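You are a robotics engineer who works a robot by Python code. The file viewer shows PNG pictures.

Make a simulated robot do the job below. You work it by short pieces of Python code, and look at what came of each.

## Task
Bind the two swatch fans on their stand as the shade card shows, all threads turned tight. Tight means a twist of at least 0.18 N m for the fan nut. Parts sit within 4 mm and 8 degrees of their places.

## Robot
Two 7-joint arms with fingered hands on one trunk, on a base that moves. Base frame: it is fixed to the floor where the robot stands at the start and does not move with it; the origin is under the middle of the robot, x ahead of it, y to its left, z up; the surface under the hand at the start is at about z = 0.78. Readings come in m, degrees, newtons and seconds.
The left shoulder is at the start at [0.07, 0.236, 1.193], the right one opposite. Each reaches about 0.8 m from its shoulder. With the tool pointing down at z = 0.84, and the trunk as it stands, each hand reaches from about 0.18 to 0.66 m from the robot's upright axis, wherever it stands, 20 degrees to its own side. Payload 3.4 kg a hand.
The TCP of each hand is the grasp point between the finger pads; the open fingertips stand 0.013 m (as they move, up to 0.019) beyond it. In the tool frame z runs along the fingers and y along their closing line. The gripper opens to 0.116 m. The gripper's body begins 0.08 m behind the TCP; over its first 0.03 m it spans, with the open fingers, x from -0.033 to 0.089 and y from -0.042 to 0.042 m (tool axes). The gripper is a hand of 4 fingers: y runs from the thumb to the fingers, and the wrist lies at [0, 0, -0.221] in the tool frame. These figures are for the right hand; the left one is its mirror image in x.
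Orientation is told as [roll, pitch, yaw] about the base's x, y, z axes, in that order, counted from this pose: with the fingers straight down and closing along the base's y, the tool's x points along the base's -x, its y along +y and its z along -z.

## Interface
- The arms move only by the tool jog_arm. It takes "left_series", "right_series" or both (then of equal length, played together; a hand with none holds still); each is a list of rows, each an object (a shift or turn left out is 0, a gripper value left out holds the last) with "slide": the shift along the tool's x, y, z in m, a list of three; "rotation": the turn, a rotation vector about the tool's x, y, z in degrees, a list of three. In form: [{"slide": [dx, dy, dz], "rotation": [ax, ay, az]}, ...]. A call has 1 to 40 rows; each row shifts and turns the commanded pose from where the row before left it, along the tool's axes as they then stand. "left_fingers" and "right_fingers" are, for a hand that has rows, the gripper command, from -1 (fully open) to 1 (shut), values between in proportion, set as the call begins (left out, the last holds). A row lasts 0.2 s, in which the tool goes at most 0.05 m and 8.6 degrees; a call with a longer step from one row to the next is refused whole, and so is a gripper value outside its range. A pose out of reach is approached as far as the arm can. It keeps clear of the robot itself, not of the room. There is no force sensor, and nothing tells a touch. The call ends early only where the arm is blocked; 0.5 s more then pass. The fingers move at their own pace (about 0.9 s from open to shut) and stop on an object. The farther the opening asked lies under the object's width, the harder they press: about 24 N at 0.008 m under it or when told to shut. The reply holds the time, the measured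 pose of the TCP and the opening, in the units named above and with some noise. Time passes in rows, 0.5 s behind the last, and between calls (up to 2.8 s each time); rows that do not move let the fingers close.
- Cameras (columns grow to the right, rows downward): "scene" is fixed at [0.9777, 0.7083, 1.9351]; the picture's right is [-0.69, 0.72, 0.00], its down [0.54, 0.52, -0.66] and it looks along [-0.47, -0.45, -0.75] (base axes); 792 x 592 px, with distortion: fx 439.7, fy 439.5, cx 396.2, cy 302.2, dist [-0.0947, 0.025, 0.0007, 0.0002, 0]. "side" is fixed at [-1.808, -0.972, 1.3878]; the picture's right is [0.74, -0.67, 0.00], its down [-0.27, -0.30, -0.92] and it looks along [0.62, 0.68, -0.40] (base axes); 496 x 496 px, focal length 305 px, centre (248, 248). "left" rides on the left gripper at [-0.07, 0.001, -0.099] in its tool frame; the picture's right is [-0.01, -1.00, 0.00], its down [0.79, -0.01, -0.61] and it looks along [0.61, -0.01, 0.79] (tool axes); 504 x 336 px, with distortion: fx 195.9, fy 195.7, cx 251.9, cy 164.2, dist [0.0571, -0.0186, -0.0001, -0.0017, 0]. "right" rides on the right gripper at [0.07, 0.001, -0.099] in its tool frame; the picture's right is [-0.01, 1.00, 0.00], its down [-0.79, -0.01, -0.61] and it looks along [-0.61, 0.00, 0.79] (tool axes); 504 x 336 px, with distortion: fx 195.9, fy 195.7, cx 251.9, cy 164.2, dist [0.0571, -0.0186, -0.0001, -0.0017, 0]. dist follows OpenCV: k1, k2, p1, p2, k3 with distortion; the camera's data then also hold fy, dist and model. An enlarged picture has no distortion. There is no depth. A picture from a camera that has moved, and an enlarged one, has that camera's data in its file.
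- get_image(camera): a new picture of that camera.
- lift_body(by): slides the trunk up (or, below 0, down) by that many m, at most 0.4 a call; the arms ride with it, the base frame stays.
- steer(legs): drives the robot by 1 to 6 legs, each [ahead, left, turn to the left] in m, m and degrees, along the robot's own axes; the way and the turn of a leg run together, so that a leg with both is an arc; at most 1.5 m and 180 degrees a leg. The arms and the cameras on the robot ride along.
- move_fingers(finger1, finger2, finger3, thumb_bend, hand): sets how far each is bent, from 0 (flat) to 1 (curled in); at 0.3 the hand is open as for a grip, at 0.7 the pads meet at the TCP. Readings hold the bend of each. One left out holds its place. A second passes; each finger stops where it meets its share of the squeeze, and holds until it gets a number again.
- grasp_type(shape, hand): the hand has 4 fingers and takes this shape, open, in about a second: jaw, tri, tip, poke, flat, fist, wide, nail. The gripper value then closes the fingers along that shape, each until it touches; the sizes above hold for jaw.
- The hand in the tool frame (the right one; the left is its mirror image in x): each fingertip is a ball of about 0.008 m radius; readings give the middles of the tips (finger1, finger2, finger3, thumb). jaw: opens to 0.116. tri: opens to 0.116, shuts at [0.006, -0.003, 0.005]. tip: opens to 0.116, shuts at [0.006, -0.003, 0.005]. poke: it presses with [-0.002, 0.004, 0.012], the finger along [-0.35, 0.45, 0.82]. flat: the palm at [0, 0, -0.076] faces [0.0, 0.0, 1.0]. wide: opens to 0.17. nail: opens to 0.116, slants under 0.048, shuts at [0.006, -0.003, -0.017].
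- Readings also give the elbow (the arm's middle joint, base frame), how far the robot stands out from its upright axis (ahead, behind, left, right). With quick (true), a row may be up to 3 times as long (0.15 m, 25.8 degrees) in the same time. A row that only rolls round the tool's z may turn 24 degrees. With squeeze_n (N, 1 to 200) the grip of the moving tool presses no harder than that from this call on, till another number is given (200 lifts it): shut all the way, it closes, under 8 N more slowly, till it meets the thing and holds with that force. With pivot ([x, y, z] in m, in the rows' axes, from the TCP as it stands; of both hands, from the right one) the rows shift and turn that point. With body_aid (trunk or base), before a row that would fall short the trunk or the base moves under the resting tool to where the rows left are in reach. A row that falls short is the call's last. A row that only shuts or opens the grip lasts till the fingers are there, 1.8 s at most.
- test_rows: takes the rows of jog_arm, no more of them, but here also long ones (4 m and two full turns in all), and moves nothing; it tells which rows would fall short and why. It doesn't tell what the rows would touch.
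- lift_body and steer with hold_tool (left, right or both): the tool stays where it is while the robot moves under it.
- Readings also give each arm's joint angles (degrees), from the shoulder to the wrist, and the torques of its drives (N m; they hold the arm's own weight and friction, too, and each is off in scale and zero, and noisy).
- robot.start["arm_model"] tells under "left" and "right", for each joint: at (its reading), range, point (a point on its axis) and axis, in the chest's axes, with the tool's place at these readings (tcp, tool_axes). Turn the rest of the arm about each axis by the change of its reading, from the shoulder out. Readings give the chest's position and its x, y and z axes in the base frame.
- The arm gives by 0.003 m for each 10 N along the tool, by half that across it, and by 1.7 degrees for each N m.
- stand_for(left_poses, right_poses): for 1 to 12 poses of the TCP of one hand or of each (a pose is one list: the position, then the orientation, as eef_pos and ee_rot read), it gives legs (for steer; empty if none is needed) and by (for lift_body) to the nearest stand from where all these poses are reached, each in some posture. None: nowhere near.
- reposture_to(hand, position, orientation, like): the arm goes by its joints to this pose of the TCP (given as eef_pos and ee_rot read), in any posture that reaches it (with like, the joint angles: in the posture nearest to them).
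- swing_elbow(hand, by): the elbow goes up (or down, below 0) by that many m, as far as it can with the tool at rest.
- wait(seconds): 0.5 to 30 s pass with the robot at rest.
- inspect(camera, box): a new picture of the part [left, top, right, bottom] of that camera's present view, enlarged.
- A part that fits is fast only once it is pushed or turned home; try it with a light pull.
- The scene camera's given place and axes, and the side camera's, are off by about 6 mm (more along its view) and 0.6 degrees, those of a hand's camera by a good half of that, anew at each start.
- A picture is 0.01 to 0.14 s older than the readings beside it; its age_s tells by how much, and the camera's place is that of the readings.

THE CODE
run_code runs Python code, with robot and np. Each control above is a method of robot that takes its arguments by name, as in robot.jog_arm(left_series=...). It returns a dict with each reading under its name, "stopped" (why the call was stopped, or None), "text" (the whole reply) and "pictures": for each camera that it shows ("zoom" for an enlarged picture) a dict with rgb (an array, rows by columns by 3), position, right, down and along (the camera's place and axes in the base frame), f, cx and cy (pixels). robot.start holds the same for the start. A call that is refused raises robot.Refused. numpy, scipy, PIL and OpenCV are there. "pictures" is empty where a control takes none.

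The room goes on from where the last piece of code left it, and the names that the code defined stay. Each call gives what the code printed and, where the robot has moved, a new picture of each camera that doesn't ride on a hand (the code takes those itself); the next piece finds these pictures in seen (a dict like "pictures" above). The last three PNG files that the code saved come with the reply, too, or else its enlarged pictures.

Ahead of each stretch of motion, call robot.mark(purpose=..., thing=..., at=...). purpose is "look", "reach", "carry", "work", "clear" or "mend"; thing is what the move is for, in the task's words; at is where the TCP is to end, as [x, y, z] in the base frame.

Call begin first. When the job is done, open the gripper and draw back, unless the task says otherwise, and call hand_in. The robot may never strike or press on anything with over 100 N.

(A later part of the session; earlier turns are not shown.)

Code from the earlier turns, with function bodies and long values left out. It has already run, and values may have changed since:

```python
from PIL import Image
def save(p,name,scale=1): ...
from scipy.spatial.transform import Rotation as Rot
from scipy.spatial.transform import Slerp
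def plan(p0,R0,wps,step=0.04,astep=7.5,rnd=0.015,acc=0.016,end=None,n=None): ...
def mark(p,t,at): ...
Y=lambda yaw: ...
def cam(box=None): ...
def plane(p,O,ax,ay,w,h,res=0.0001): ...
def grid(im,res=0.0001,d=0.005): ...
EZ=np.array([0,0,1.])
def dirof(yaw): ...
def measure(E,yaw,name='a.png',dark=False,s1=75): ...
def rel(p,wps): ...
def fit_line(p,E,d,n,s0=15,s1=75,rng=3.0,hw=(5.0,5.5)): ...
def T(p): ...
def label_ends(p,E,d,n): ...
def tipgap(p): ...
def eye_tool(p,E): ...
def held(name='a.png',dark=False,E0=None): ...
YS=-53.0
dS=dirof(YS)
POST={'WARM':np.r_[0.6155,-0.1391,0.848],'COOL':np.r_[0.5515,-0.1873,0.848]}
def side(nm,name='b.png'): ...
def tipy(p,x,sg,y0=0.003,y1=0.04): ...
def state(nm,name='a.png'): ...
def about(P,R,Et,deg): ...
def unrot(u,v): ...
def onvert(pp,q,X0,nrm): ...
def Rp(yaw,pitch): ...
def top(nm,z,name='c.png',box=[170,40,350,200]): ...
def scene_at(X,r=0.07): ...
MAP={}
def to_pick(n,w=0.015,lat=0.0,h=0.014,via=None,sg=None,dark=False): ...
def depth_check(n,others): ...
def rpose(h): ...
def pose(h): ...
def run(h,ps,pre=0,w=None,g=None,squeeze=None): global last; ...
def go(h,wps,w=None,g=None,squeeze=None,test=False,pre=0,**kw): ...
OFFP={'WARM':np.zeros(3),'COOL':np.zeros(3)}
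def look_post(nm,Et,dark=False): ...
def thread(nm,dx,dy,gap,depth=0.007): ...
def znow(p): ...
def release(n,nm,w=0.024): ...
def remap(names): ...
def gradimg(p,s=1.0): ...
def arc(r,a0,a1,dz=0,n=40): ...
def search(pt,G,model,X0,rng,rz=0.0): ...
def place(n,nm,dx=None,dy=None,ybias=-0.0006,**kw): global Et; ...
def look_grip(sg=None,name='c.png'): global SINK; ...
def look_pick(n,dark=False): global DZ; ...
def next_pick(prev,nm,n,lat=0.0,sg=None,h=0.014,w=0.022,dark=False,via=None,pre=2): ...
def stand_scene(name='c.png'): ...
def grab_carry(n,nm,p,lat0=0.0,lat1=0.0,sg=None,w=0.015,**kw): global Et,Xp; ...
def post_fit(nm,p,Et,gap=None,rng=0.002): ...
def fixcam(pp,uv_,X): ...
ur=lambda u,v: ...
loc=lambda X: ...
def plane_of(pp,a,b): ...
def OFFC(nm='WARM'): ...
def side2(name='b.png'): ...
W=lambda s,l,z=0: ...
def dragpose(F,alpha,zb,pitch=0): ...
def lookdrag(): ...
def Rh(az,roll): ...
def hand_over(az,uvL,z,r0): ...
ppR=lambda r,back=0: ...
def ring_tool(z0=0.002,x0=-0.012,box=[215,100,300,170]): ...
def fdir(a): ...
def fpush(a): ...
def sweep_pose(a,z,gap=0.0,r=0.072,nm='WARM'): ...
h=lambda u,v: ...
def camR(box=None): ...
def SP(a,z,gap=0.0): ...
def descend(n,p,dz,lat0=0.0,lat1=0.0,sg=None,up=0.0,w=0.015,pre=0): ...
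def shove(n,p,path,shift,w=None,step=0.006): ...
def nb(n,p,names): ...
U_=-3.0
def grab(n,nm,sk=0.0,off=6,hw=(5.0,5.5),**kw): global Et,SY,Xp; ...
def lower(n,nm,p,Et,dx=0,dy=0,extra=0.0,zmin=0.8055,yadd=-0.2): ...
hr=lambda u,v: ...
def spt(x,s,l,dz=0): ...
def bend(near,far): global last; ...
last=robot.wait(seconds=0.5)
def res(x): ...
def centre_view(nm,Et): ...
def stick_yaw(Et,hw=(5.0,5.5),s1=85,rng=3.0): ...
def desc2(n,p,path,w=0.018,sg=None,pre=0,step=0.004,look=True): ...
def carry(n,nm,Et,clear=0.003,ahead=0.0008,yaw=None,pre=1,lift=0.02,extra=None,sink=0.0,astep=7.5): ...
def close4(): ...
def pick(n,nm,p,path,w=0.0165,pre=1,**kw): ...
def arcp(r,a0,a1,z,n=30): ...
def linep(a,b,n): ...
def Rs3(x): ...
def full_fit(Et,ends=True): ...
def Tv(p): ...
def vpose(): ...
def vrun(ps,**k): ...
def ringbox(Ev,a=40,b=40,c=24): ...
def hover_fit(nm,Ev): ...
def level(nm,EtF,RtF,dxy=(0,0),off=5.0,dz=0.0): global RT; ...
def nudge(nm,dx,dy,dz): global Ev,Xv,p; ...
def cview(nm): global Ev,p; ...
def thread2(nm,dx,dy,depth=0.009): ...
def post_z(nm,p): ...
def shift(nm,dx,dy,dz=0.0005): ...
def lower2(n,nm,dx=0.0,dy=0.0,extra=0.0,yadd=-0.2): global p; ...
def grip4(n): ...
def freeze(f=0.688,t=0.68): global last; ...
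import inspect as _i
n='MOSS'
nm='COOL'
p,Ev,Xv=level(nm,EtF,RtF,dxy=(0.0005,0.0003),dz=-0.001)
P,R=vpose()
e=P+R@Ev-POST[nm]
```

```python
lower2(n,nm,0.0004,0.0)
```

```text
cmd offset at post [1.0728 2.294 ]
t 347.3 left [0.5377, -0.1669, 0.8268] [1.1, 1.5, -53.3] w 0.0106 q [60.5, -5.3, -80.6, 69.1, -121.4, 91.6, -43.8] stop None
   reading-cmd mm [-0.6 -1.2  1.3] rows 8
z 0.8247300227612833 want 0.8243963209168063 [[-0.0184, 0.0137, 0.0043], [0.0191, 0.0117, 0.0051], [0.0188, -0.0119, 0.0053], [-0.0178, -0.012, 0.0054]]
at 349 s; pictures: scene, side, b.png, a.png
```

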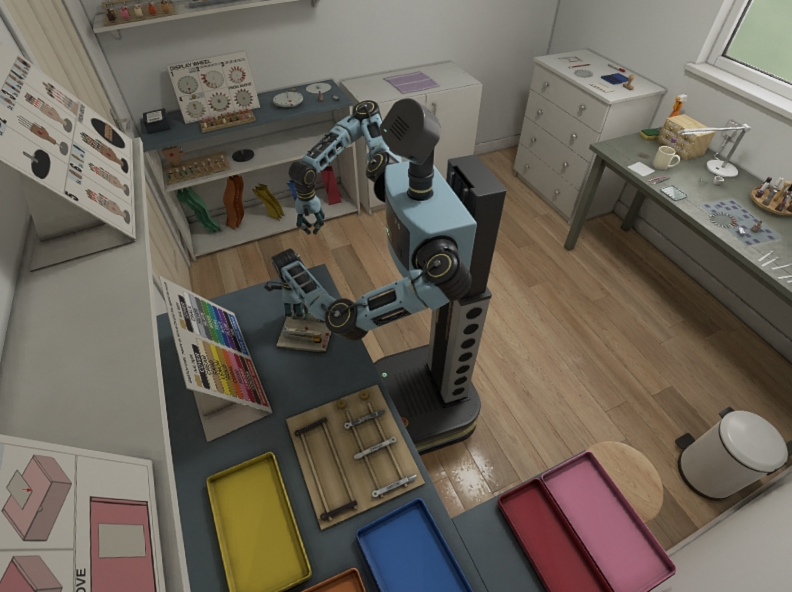

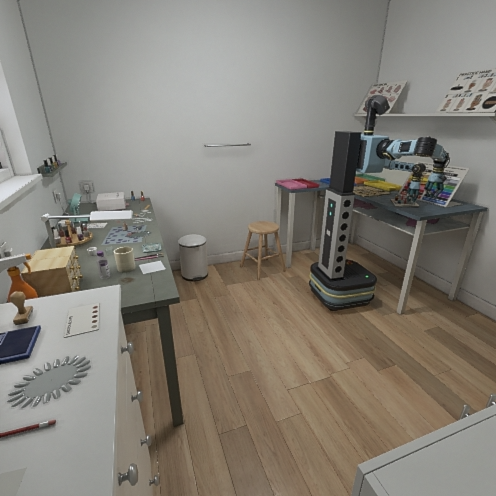

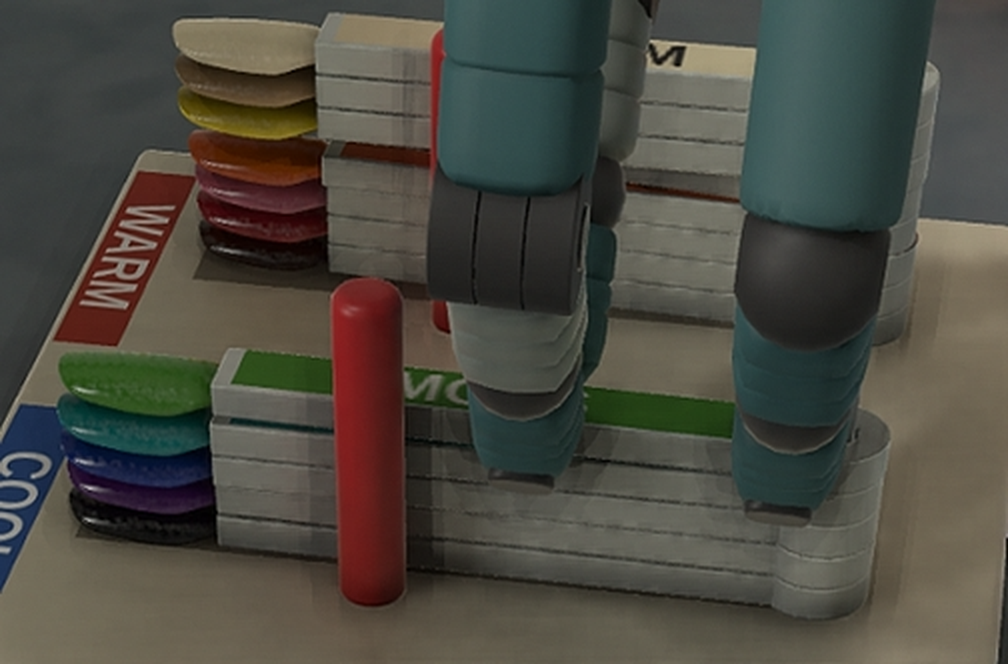

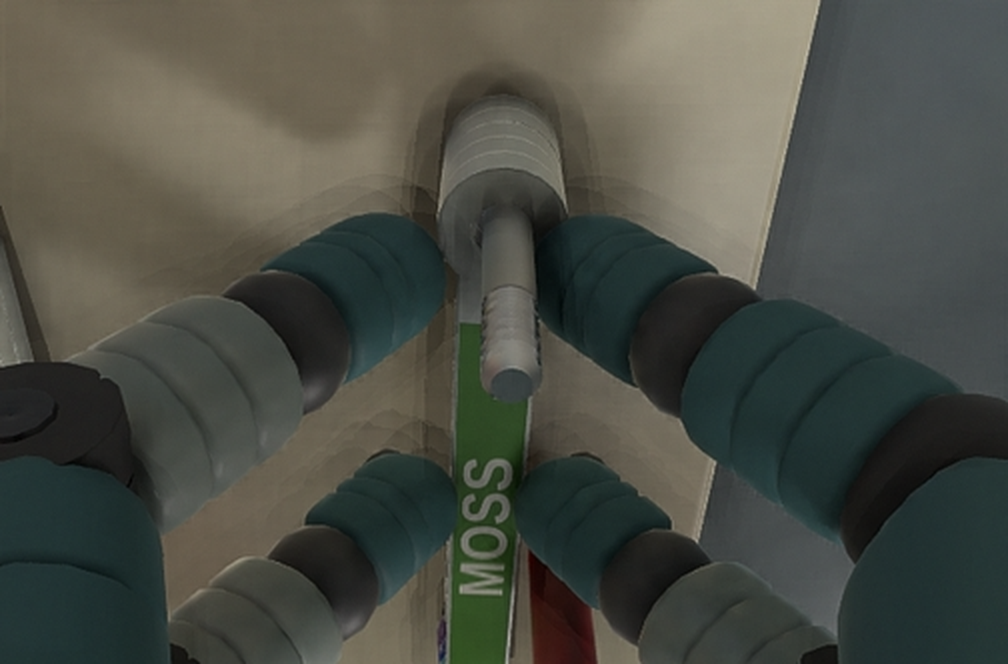

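```python
RT=np.eye(3)
p=next_pick('MOSS','COOL','SLATE',lat=0.0,w=0.024,pre=2)
```

```text
t 354.3 left [0.67, 0.2361, 0.821] [0.2, 0.0, -22.0] w 0.0218 q [39.4, 80.0, -66.1, 121.9, -111.3, 72.6, -41.1] stop None
   reading-cmd mm [-0.8 -2.7  3. ] rows 15
eye in tool [-22.8543   2.7297  20.9339] ri,ro 3.52 7.83 0.04 DZ mm 0.8 by reading 1.1 yaw -22.02 off -0.11 0.78
at 354 s; pictures: scene, side, b.png, c.png, a.png
```

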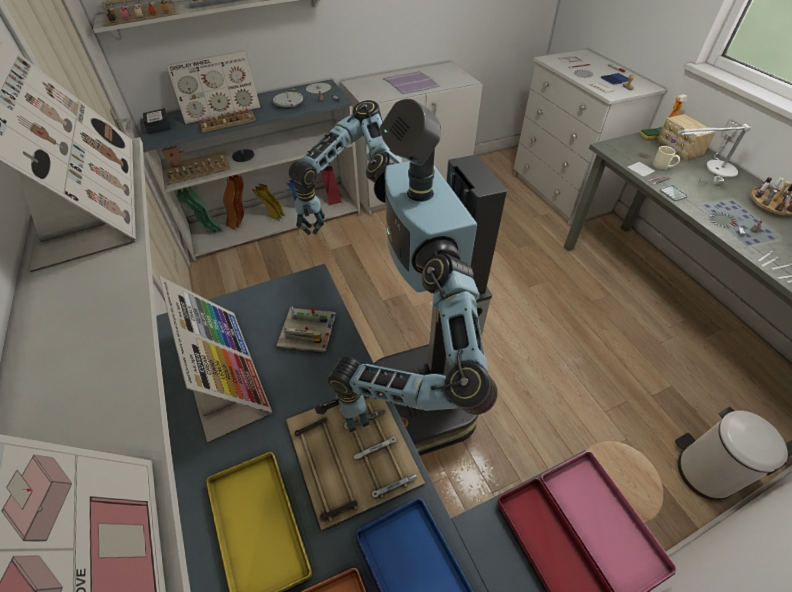

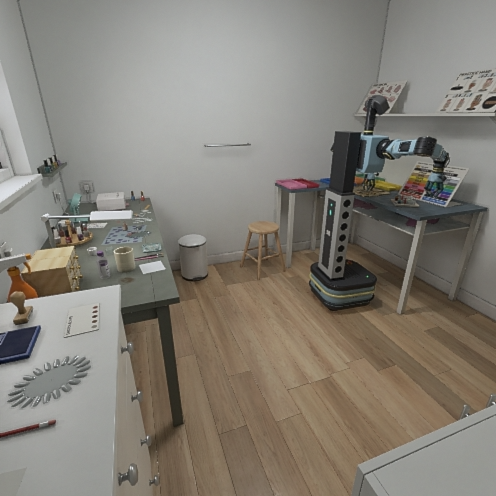

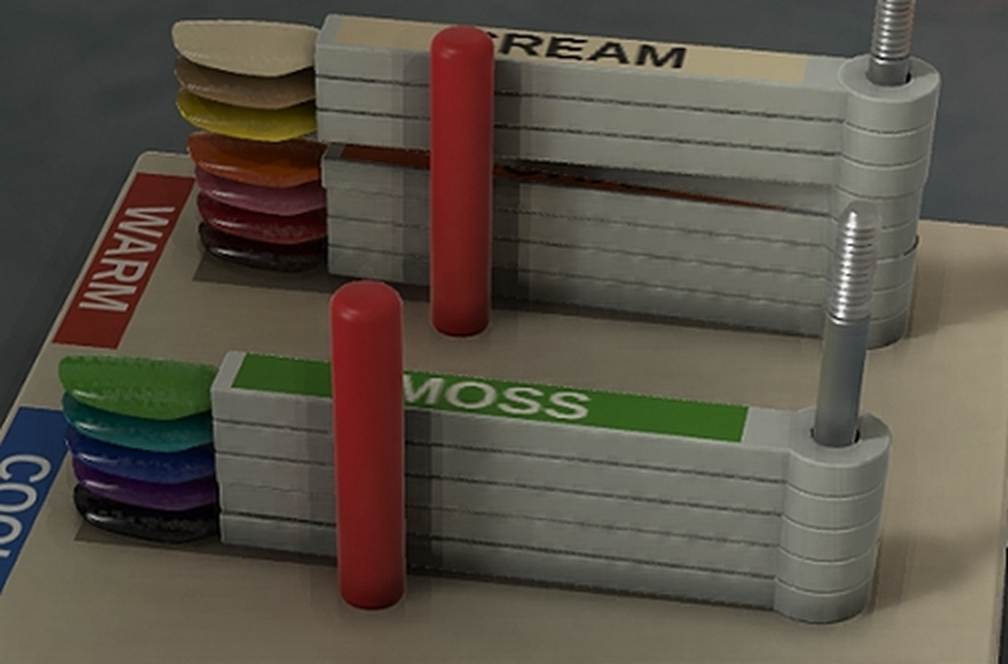

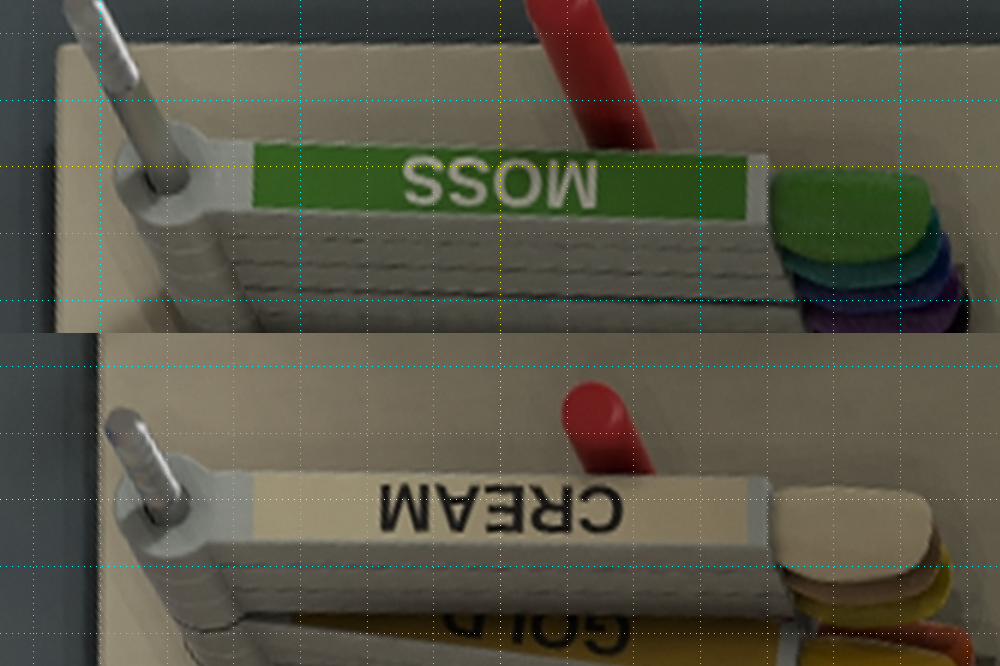

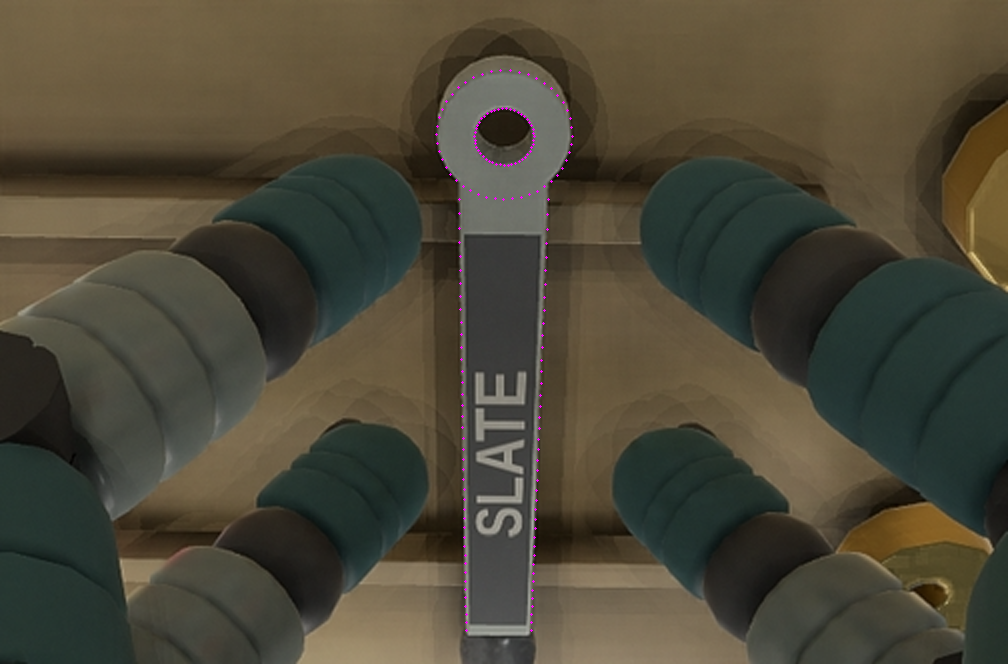

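```python
def rails(n,p):
    E,yaw=MAP[n];d=dirof(yaw);l=np.cross(EZ,d);O=E+0.03*d;O[2]=0.794
    im=grid(plane(p,O,l,-d,0.06001,0.09001,0.0001),0.0001,0.005);Image.fromarray(im).save('c.png')
rails('SLATE',p)
print(dirof(-22))
```

```text
[-0.9272  0.3746 -0.    ]
at 354 s; pictures: c.png
```

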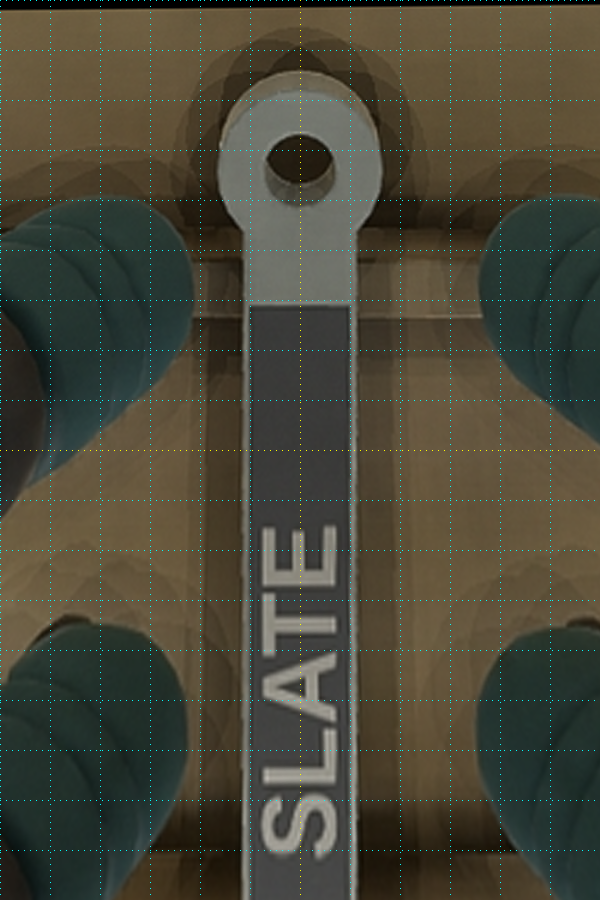

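```python
n='SLATE'
r=desc2(n,p,[(-0.7,0,7),(-0.7,0,U_)],w=0.022)
```

```text
t 355.7 left [0.6732, 0.2389, 0.8016] [0.2, -0.1, -22.0] w 0.0203 q [37.8, 78.7, -67.2, 119.1, -113.1, 70.2, -41.9] stop None
   reading-cmd mm [ 0.3 -2.2  3.4] rows 6
grip: eye in tool [-20.1344  -1.5504   5.    ] 3.61 8.04 0.03 too high by mm -2.4 -3.4 [[-0.0193, 0.0189, 0.0057], [0.0192, 0.0187, 0.0053], [0.0192, -0.0194, 0.0055], [-0.0194, -0.0191, 0.0052]]
[4.6, 5.05, 3.36, 0.74, -0.02, -0.06, -0.01]
at 356 s; pictures: scene, side, c.png
```

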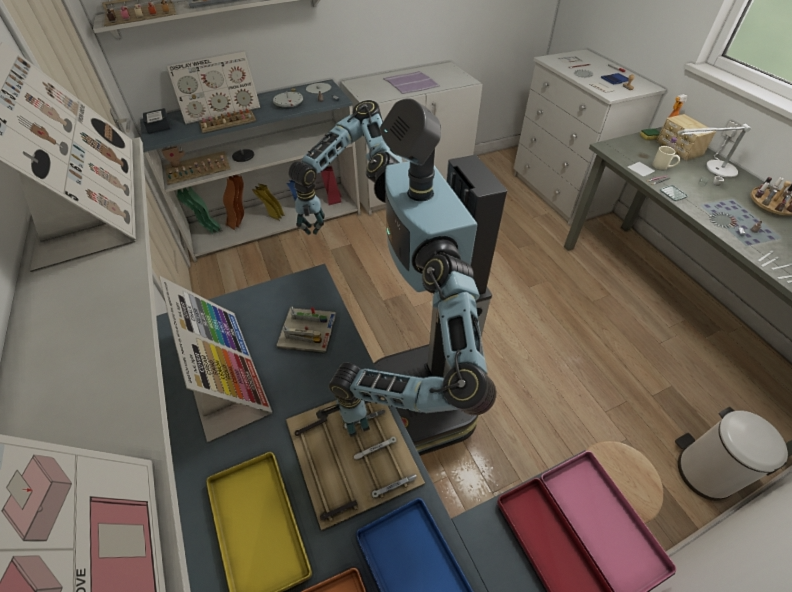

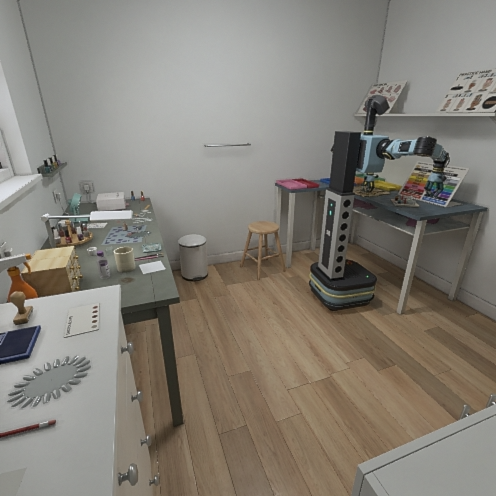

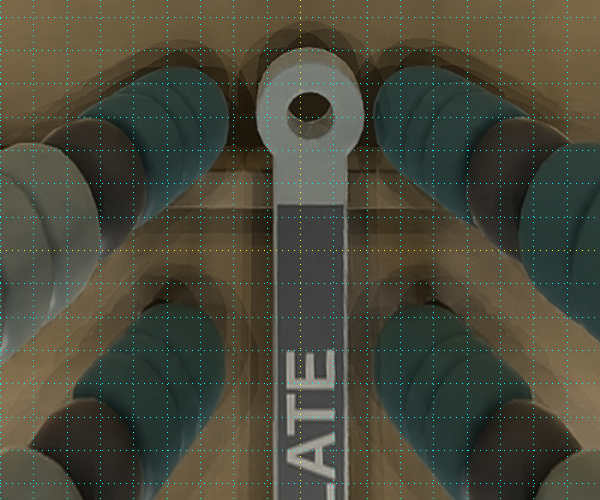

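```python
grip4(n);freeze()
Et=np.array([-0.0235,-0.0005,0.0025]);SY=0.0
EtF,RtF,xF=full_fit(Et)
```

```text
t 357.4 left [0.6725, 0.2391, 0.8068] [0.2, 0.0, -22.0] w 0.0081 q [38.1, 79.1, -66.8, 119.7, -112.5, 70.7, -42.0] stop None
   reading-cmd mm [-0.4 -2.   2.6] rows 6
[0.66, 0.68, 0.68, 0.67] [[-0.0188, 0.0135, 0.0052], [0.0192, 0.0113, 0.0044], [0.0196, -0.0126, 0.0044], [-0.0187, -0.012, 0.0053]]
[0.65, 0.67, 0.67, 0.68] [[-0.0187, 0.0157, 0.0059], [0.0197, 0.0121, 0.0056], [0.0193, -0.013, 0.0049], [-0.0185, -0.0131, 0.0055]] 0.0127
-1.173 [-22.18   1.17   3.3   -2.05  -0.26   1.51]
-1.173 [-22.19   1.18   3.29  -2.05  -0.26   1.49]
-1.172 [-22.11   1.17   3.46  -2.05  -0.2    1.58]
-1.172 [-22.12   1.17   3.43  -2.04  -0.21   1.62]
at 358 s; pictures: scene, side, a.png, c.png
```

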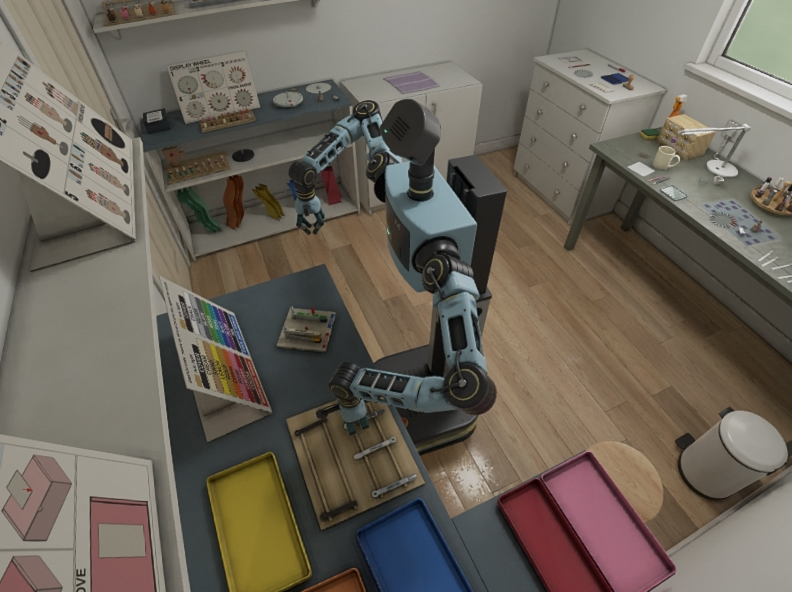

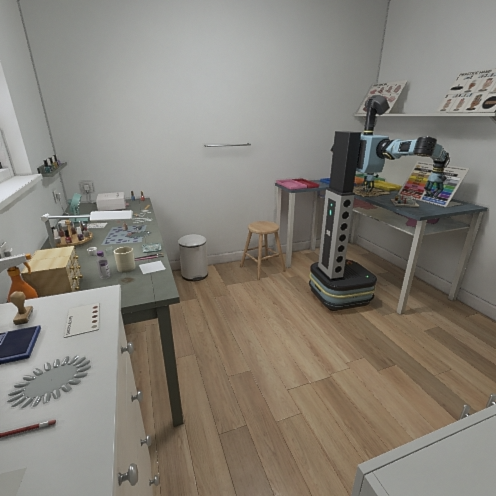

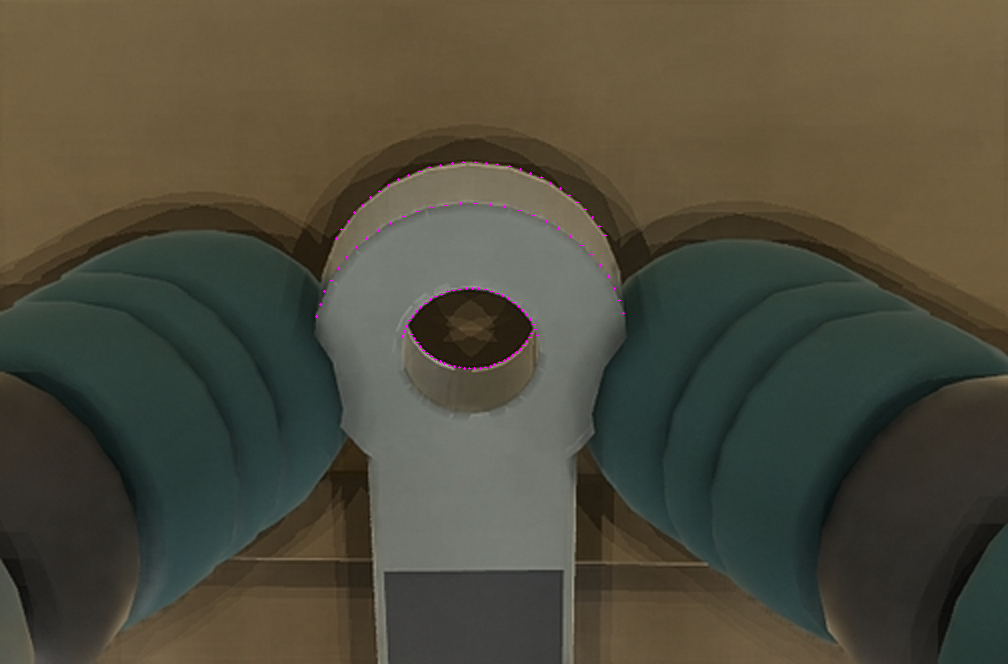

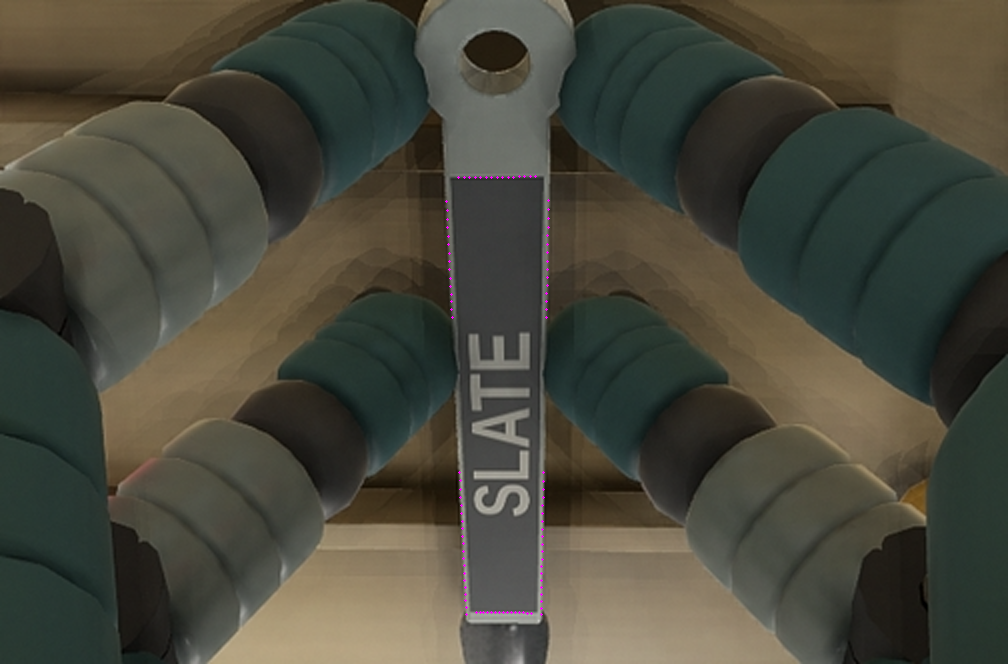

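```python
def carry2(n,nm,EtF,RtF,clear=0.003,off=5.0,lift=0.028,extra=None,astep=7.5,ends=True,ahead=0.0003):
    global p,Ev,Xv,RT
    P,R=pose('left');Rg=Y(YS-off)@RtF.T
    H=POST[nm]+[0,0,0.005+clear]-ahead*dS-Rg@EtF+OFFP[nm];zc=H[2]+0.02
    a=P+[0,0,lift];b=P+(H-P)*0.3;b[2]=zc;c=H.copy();c[2]=zc-0.002
    mark('carry',n+' swatch stick' if n[:3]!='COV' else 'cover stick',H)
    ps=plan(P,R,[(a,None)]+(extra or [(b,Slerp([0,1],Rot.from_matrix([R,Rg]))(0.3).as_matrix())])+[(c,Rg)],step=0.046,acc=0.014,end=0.010,rnd=0.008,astep=astep)
    ps+=[(c+(H-c)*t,Rg) for t in(0.3,0.65,0.9,1.0)]
    run('left',ps)
    E2,R2,x2=full_fit(EtF,ends);RT=R2.copy()
    p,Ev,Xv=hover_fit(nm,RT.T@E2)
    P,R=vpose();print('cmd offset',(P+R@Ev-POST[nm])*1000,'OFFP',OFFP[nm]*1000);return E2,R2
nm='COOL';SY=-xF[3]
EtF,RtF=carry2(n,nm,EtF,RtF)
```

```text
t 362.8 left [0.5412, -0.1667, 0.8612] [1.5, 0.4, -60.1] w 0.0124 q [63.8, -3.9, -79.7, 73.8, -119.4, 94.6, -48.2] stop None
   reading-cmd mm [0.8 0.3 1.8] rows 17
-0.996 [-22.82   1.25   3.38  -2.27  -0.34   1.44]
-0.996 [-22.82   1.25   3.39  -2.28  -0.34   1.43]
-0.996 [-22.82   1.25   3.38  -2.27  -0.35   1.44]
-0.996 [-22.82   1.24   3.38  -2.27  -0.34   1.38]
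ring [-22.8639   0.4363   3.4883] delta [ 1.47 -1.06] gap 2.6 0.52 0.56 stick rpy [  0.0615   0.055  -57.8259] [[-0.0187, 0.0157, 0.0059], [0.0197, 0.0121, 0.0056], [0.0193, -0.013, 0.0049], [-0.0193, -0.0121, 0.0058]]
cmd offset [1.6602 1.5211 7.91  ] OFFP [1.0728 2.294  0.    ]
at 363 s; pictures: scene, side, c.png, a.png, b.png
```

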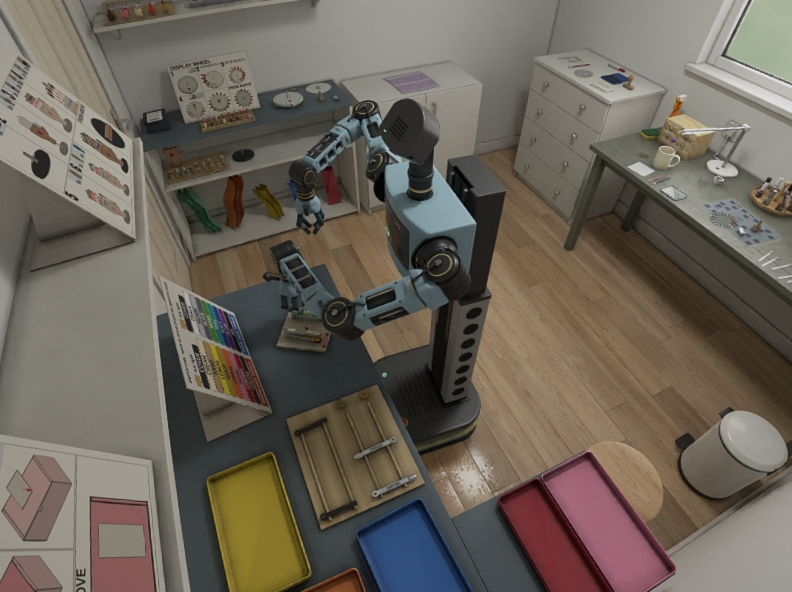

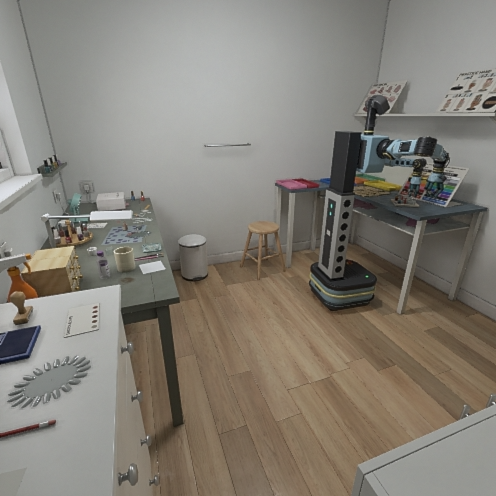

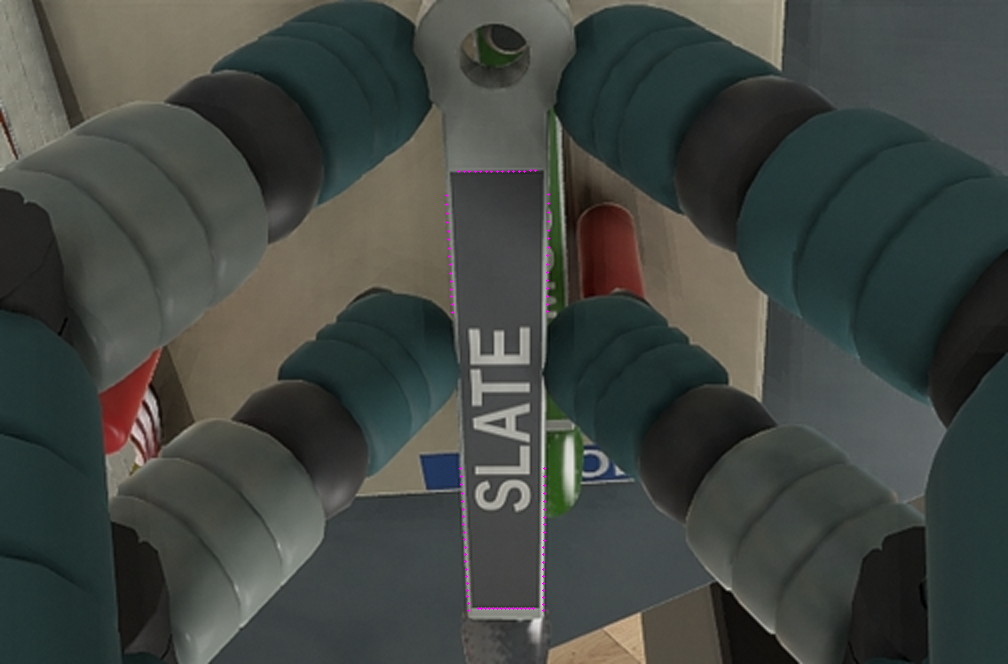

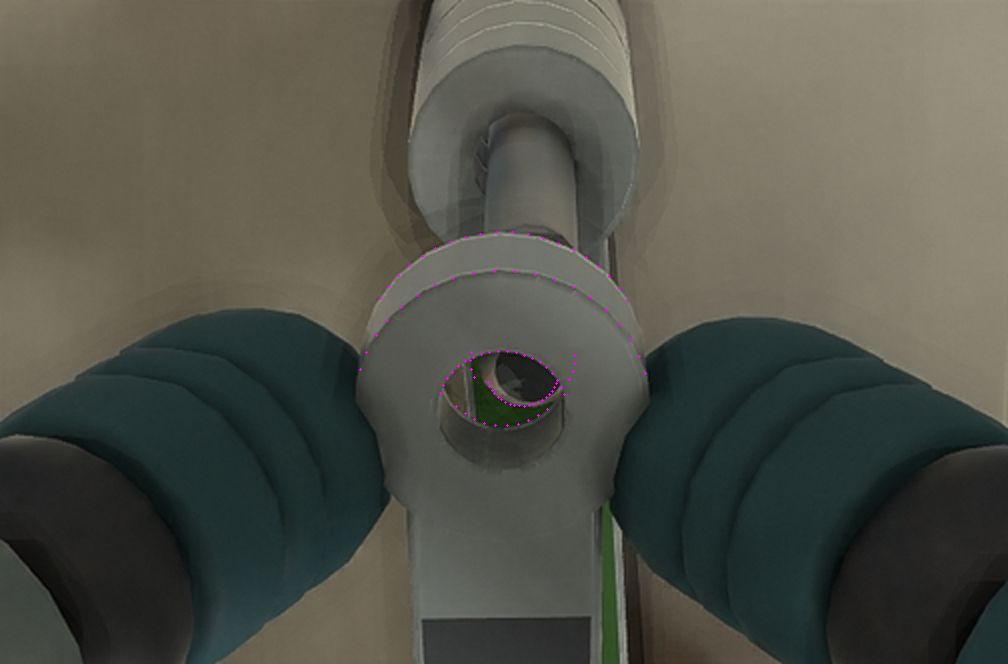

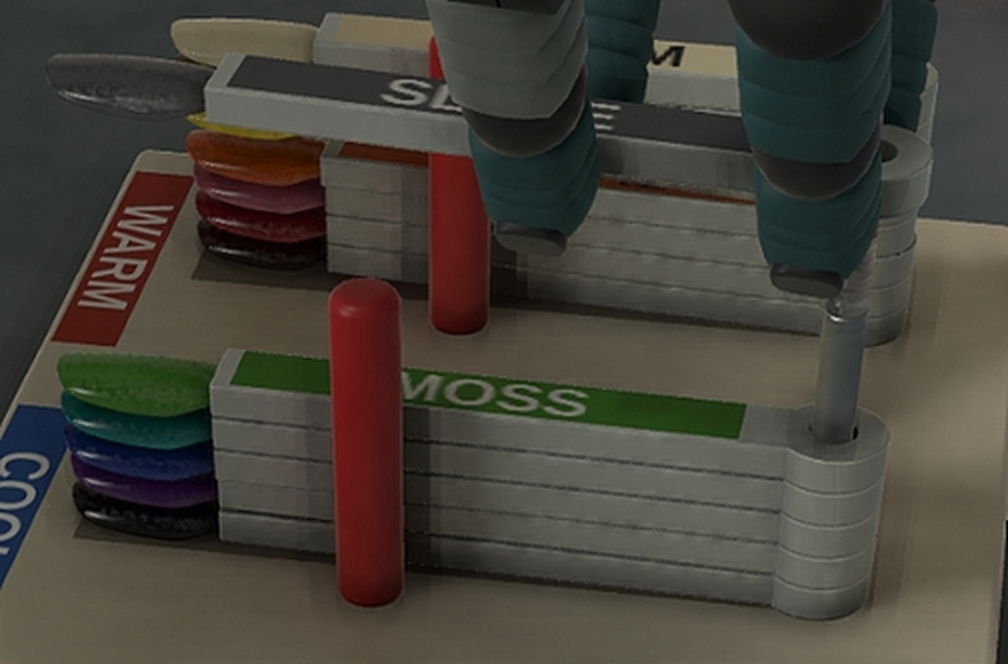

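```python
nudge(nm,0.0009,-0.0003,0.0016)
```

```text
t 363.4 left [0.5386, -0.1669, 0.8581] [1.5, 0.4, -60.2] w 0.0124 q [63.6, -3.9, -79.9, 73.8, -119.5, 94.4, -48.0] stop None
   reading-cmd mm [-1.1 -0.5  0.3] rows 2
ring [-22.8539   0.4463   3.4883] delta [ 0.34 -0.34] gap 0.1 0.52 0.56 stick rpy [  0.0615   0.055  -57.9259] [[-0.0187, 0.0157, 0.0059], [0.0197, 0.0121, 0.0056], [0.0193, -0.013, 0.0049], [-0.0193, -0.0121, 0.0058]]
at 363 s; pictures: scene, side, a.png, b.png
```

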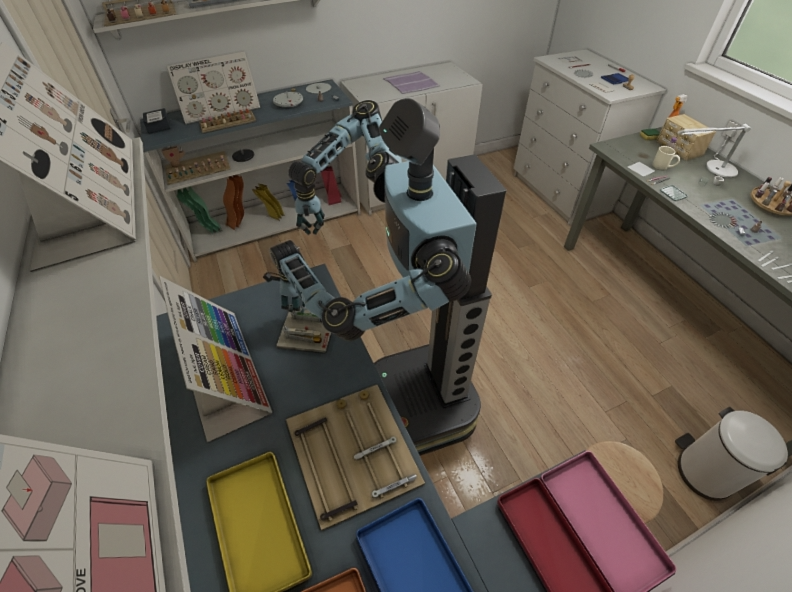

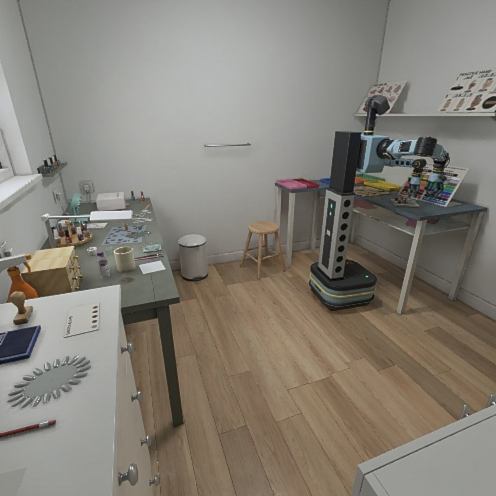

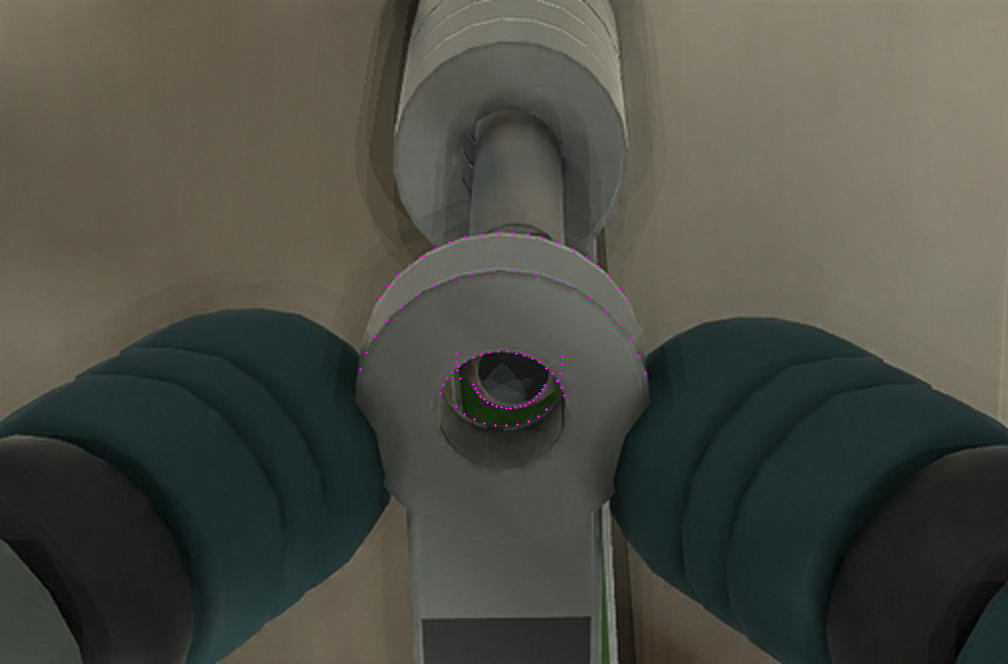

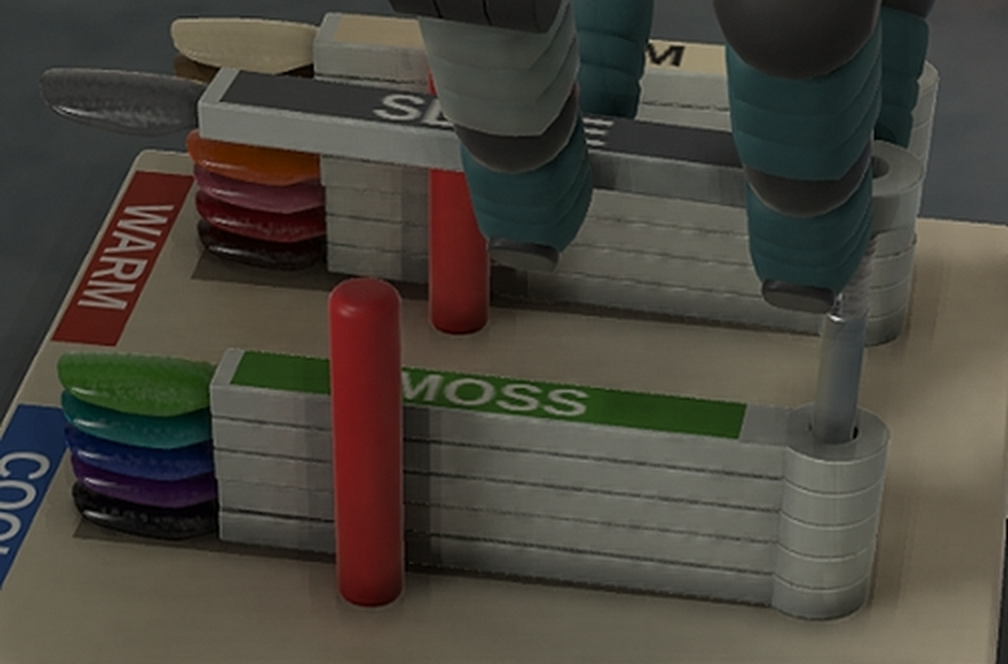

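```python
d=thread2(nm,0.0,-0.0005,depth=0.007)
```

```text
t 364.6 left [0.5382, -0.1679, 0.8522] [1.4, 0.4, -60.1] w 0.0096 q [63.1, -4.2, -80.4, 73.2, -119.8, 93.6, -48.2] stop None
   reading-cmd mm [-1.1 -1.3  1.5] rows 5
ring moved [0.53 1.13] post-ring [-0.68 -0.42 -0.84] 0.3 0.39 [[-0.0189, 0.013, 0.0045], [0.019, 0.0108, 0.0054], [0.0191, -0.0127, 0.0053], [-0.0193, -0.0112, 0.0046]]
at 367 s; pictures: scene, side, a.png, b.png
```

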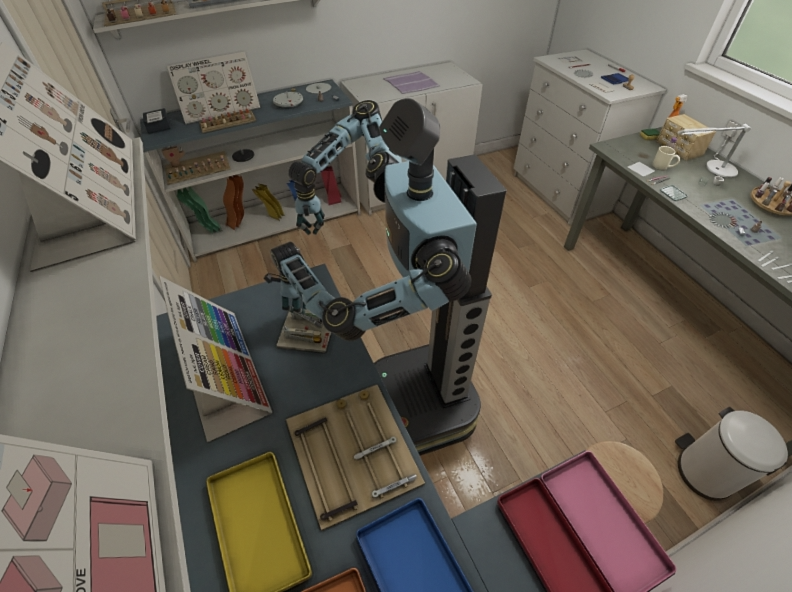

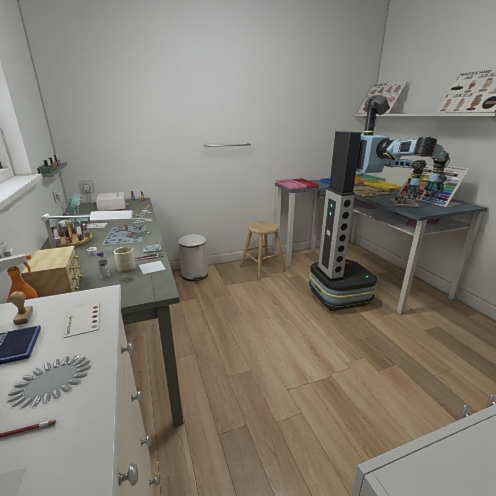

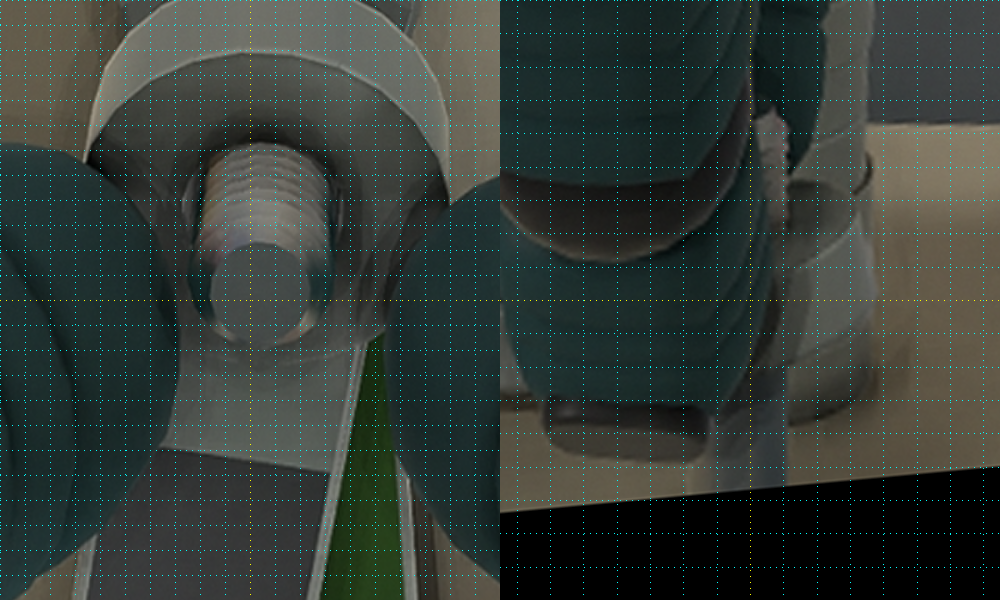

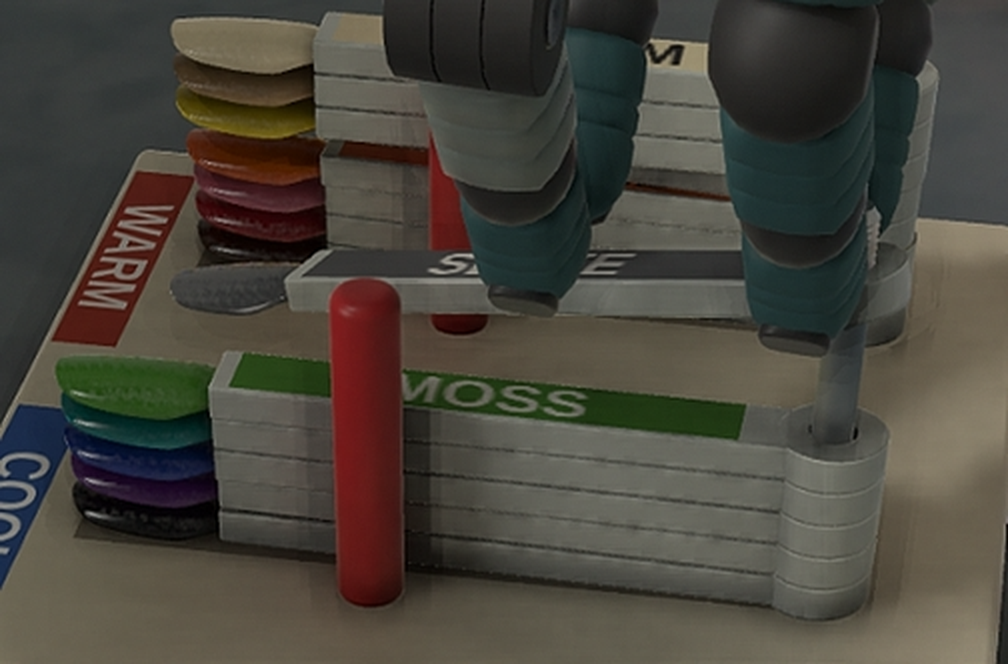

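```python
pl=cam([190,60,330,220]);save(pl,'a.png',1.5)
ps=scene_at(np.r_[0.53,-0.15,0.83],0.06);save(ps,'c.png')
pr=side(nm)
print(last['left_joint torques'],last['left_bend'])
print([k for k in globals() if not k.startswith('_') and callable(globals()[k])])
```

```text
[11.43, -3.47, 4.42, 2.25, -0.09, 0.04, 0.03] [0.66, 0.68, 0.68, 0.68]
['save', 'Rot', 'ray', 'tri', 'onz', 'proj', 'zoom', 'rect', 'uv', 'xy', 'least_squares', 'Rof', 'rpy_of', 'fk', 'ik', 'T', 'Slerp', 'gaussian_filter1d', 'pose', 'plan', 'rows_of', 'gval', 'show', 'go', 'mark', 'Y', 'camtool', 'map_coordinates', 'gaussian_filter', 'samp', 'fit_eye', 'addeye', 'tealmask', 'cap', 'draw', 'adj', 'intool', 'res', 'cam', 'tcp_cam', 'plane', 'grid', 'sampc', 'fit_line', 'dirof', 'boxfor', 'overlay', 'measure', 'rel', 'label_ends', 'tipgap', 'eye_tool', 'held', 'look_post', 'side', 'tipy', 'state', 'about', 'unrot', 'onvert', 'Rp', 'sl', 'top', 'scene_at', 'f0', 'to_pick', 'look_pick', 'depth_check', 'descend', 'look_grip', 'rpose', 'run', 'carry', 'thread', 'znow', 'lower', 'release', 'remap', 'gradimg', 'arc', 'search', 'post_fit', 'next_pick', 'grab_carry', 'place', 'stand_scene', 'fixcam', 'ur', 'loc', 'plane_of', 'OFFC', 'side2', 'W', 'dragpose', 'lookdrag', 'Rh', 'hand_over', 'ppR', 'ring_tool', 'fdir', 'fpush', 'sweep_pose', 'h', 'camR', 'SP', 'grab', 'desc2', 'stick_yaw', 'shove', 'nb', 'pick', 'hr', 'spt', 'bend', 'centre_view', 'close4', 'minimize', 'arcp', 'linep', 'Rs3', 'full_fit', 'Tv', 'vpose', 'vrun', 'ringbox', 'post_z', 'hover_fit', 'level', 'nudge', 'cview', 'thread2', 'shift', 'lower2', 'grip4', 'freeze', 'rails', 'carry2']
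at 370 s; pictures: a.png, c.png, b.png
```

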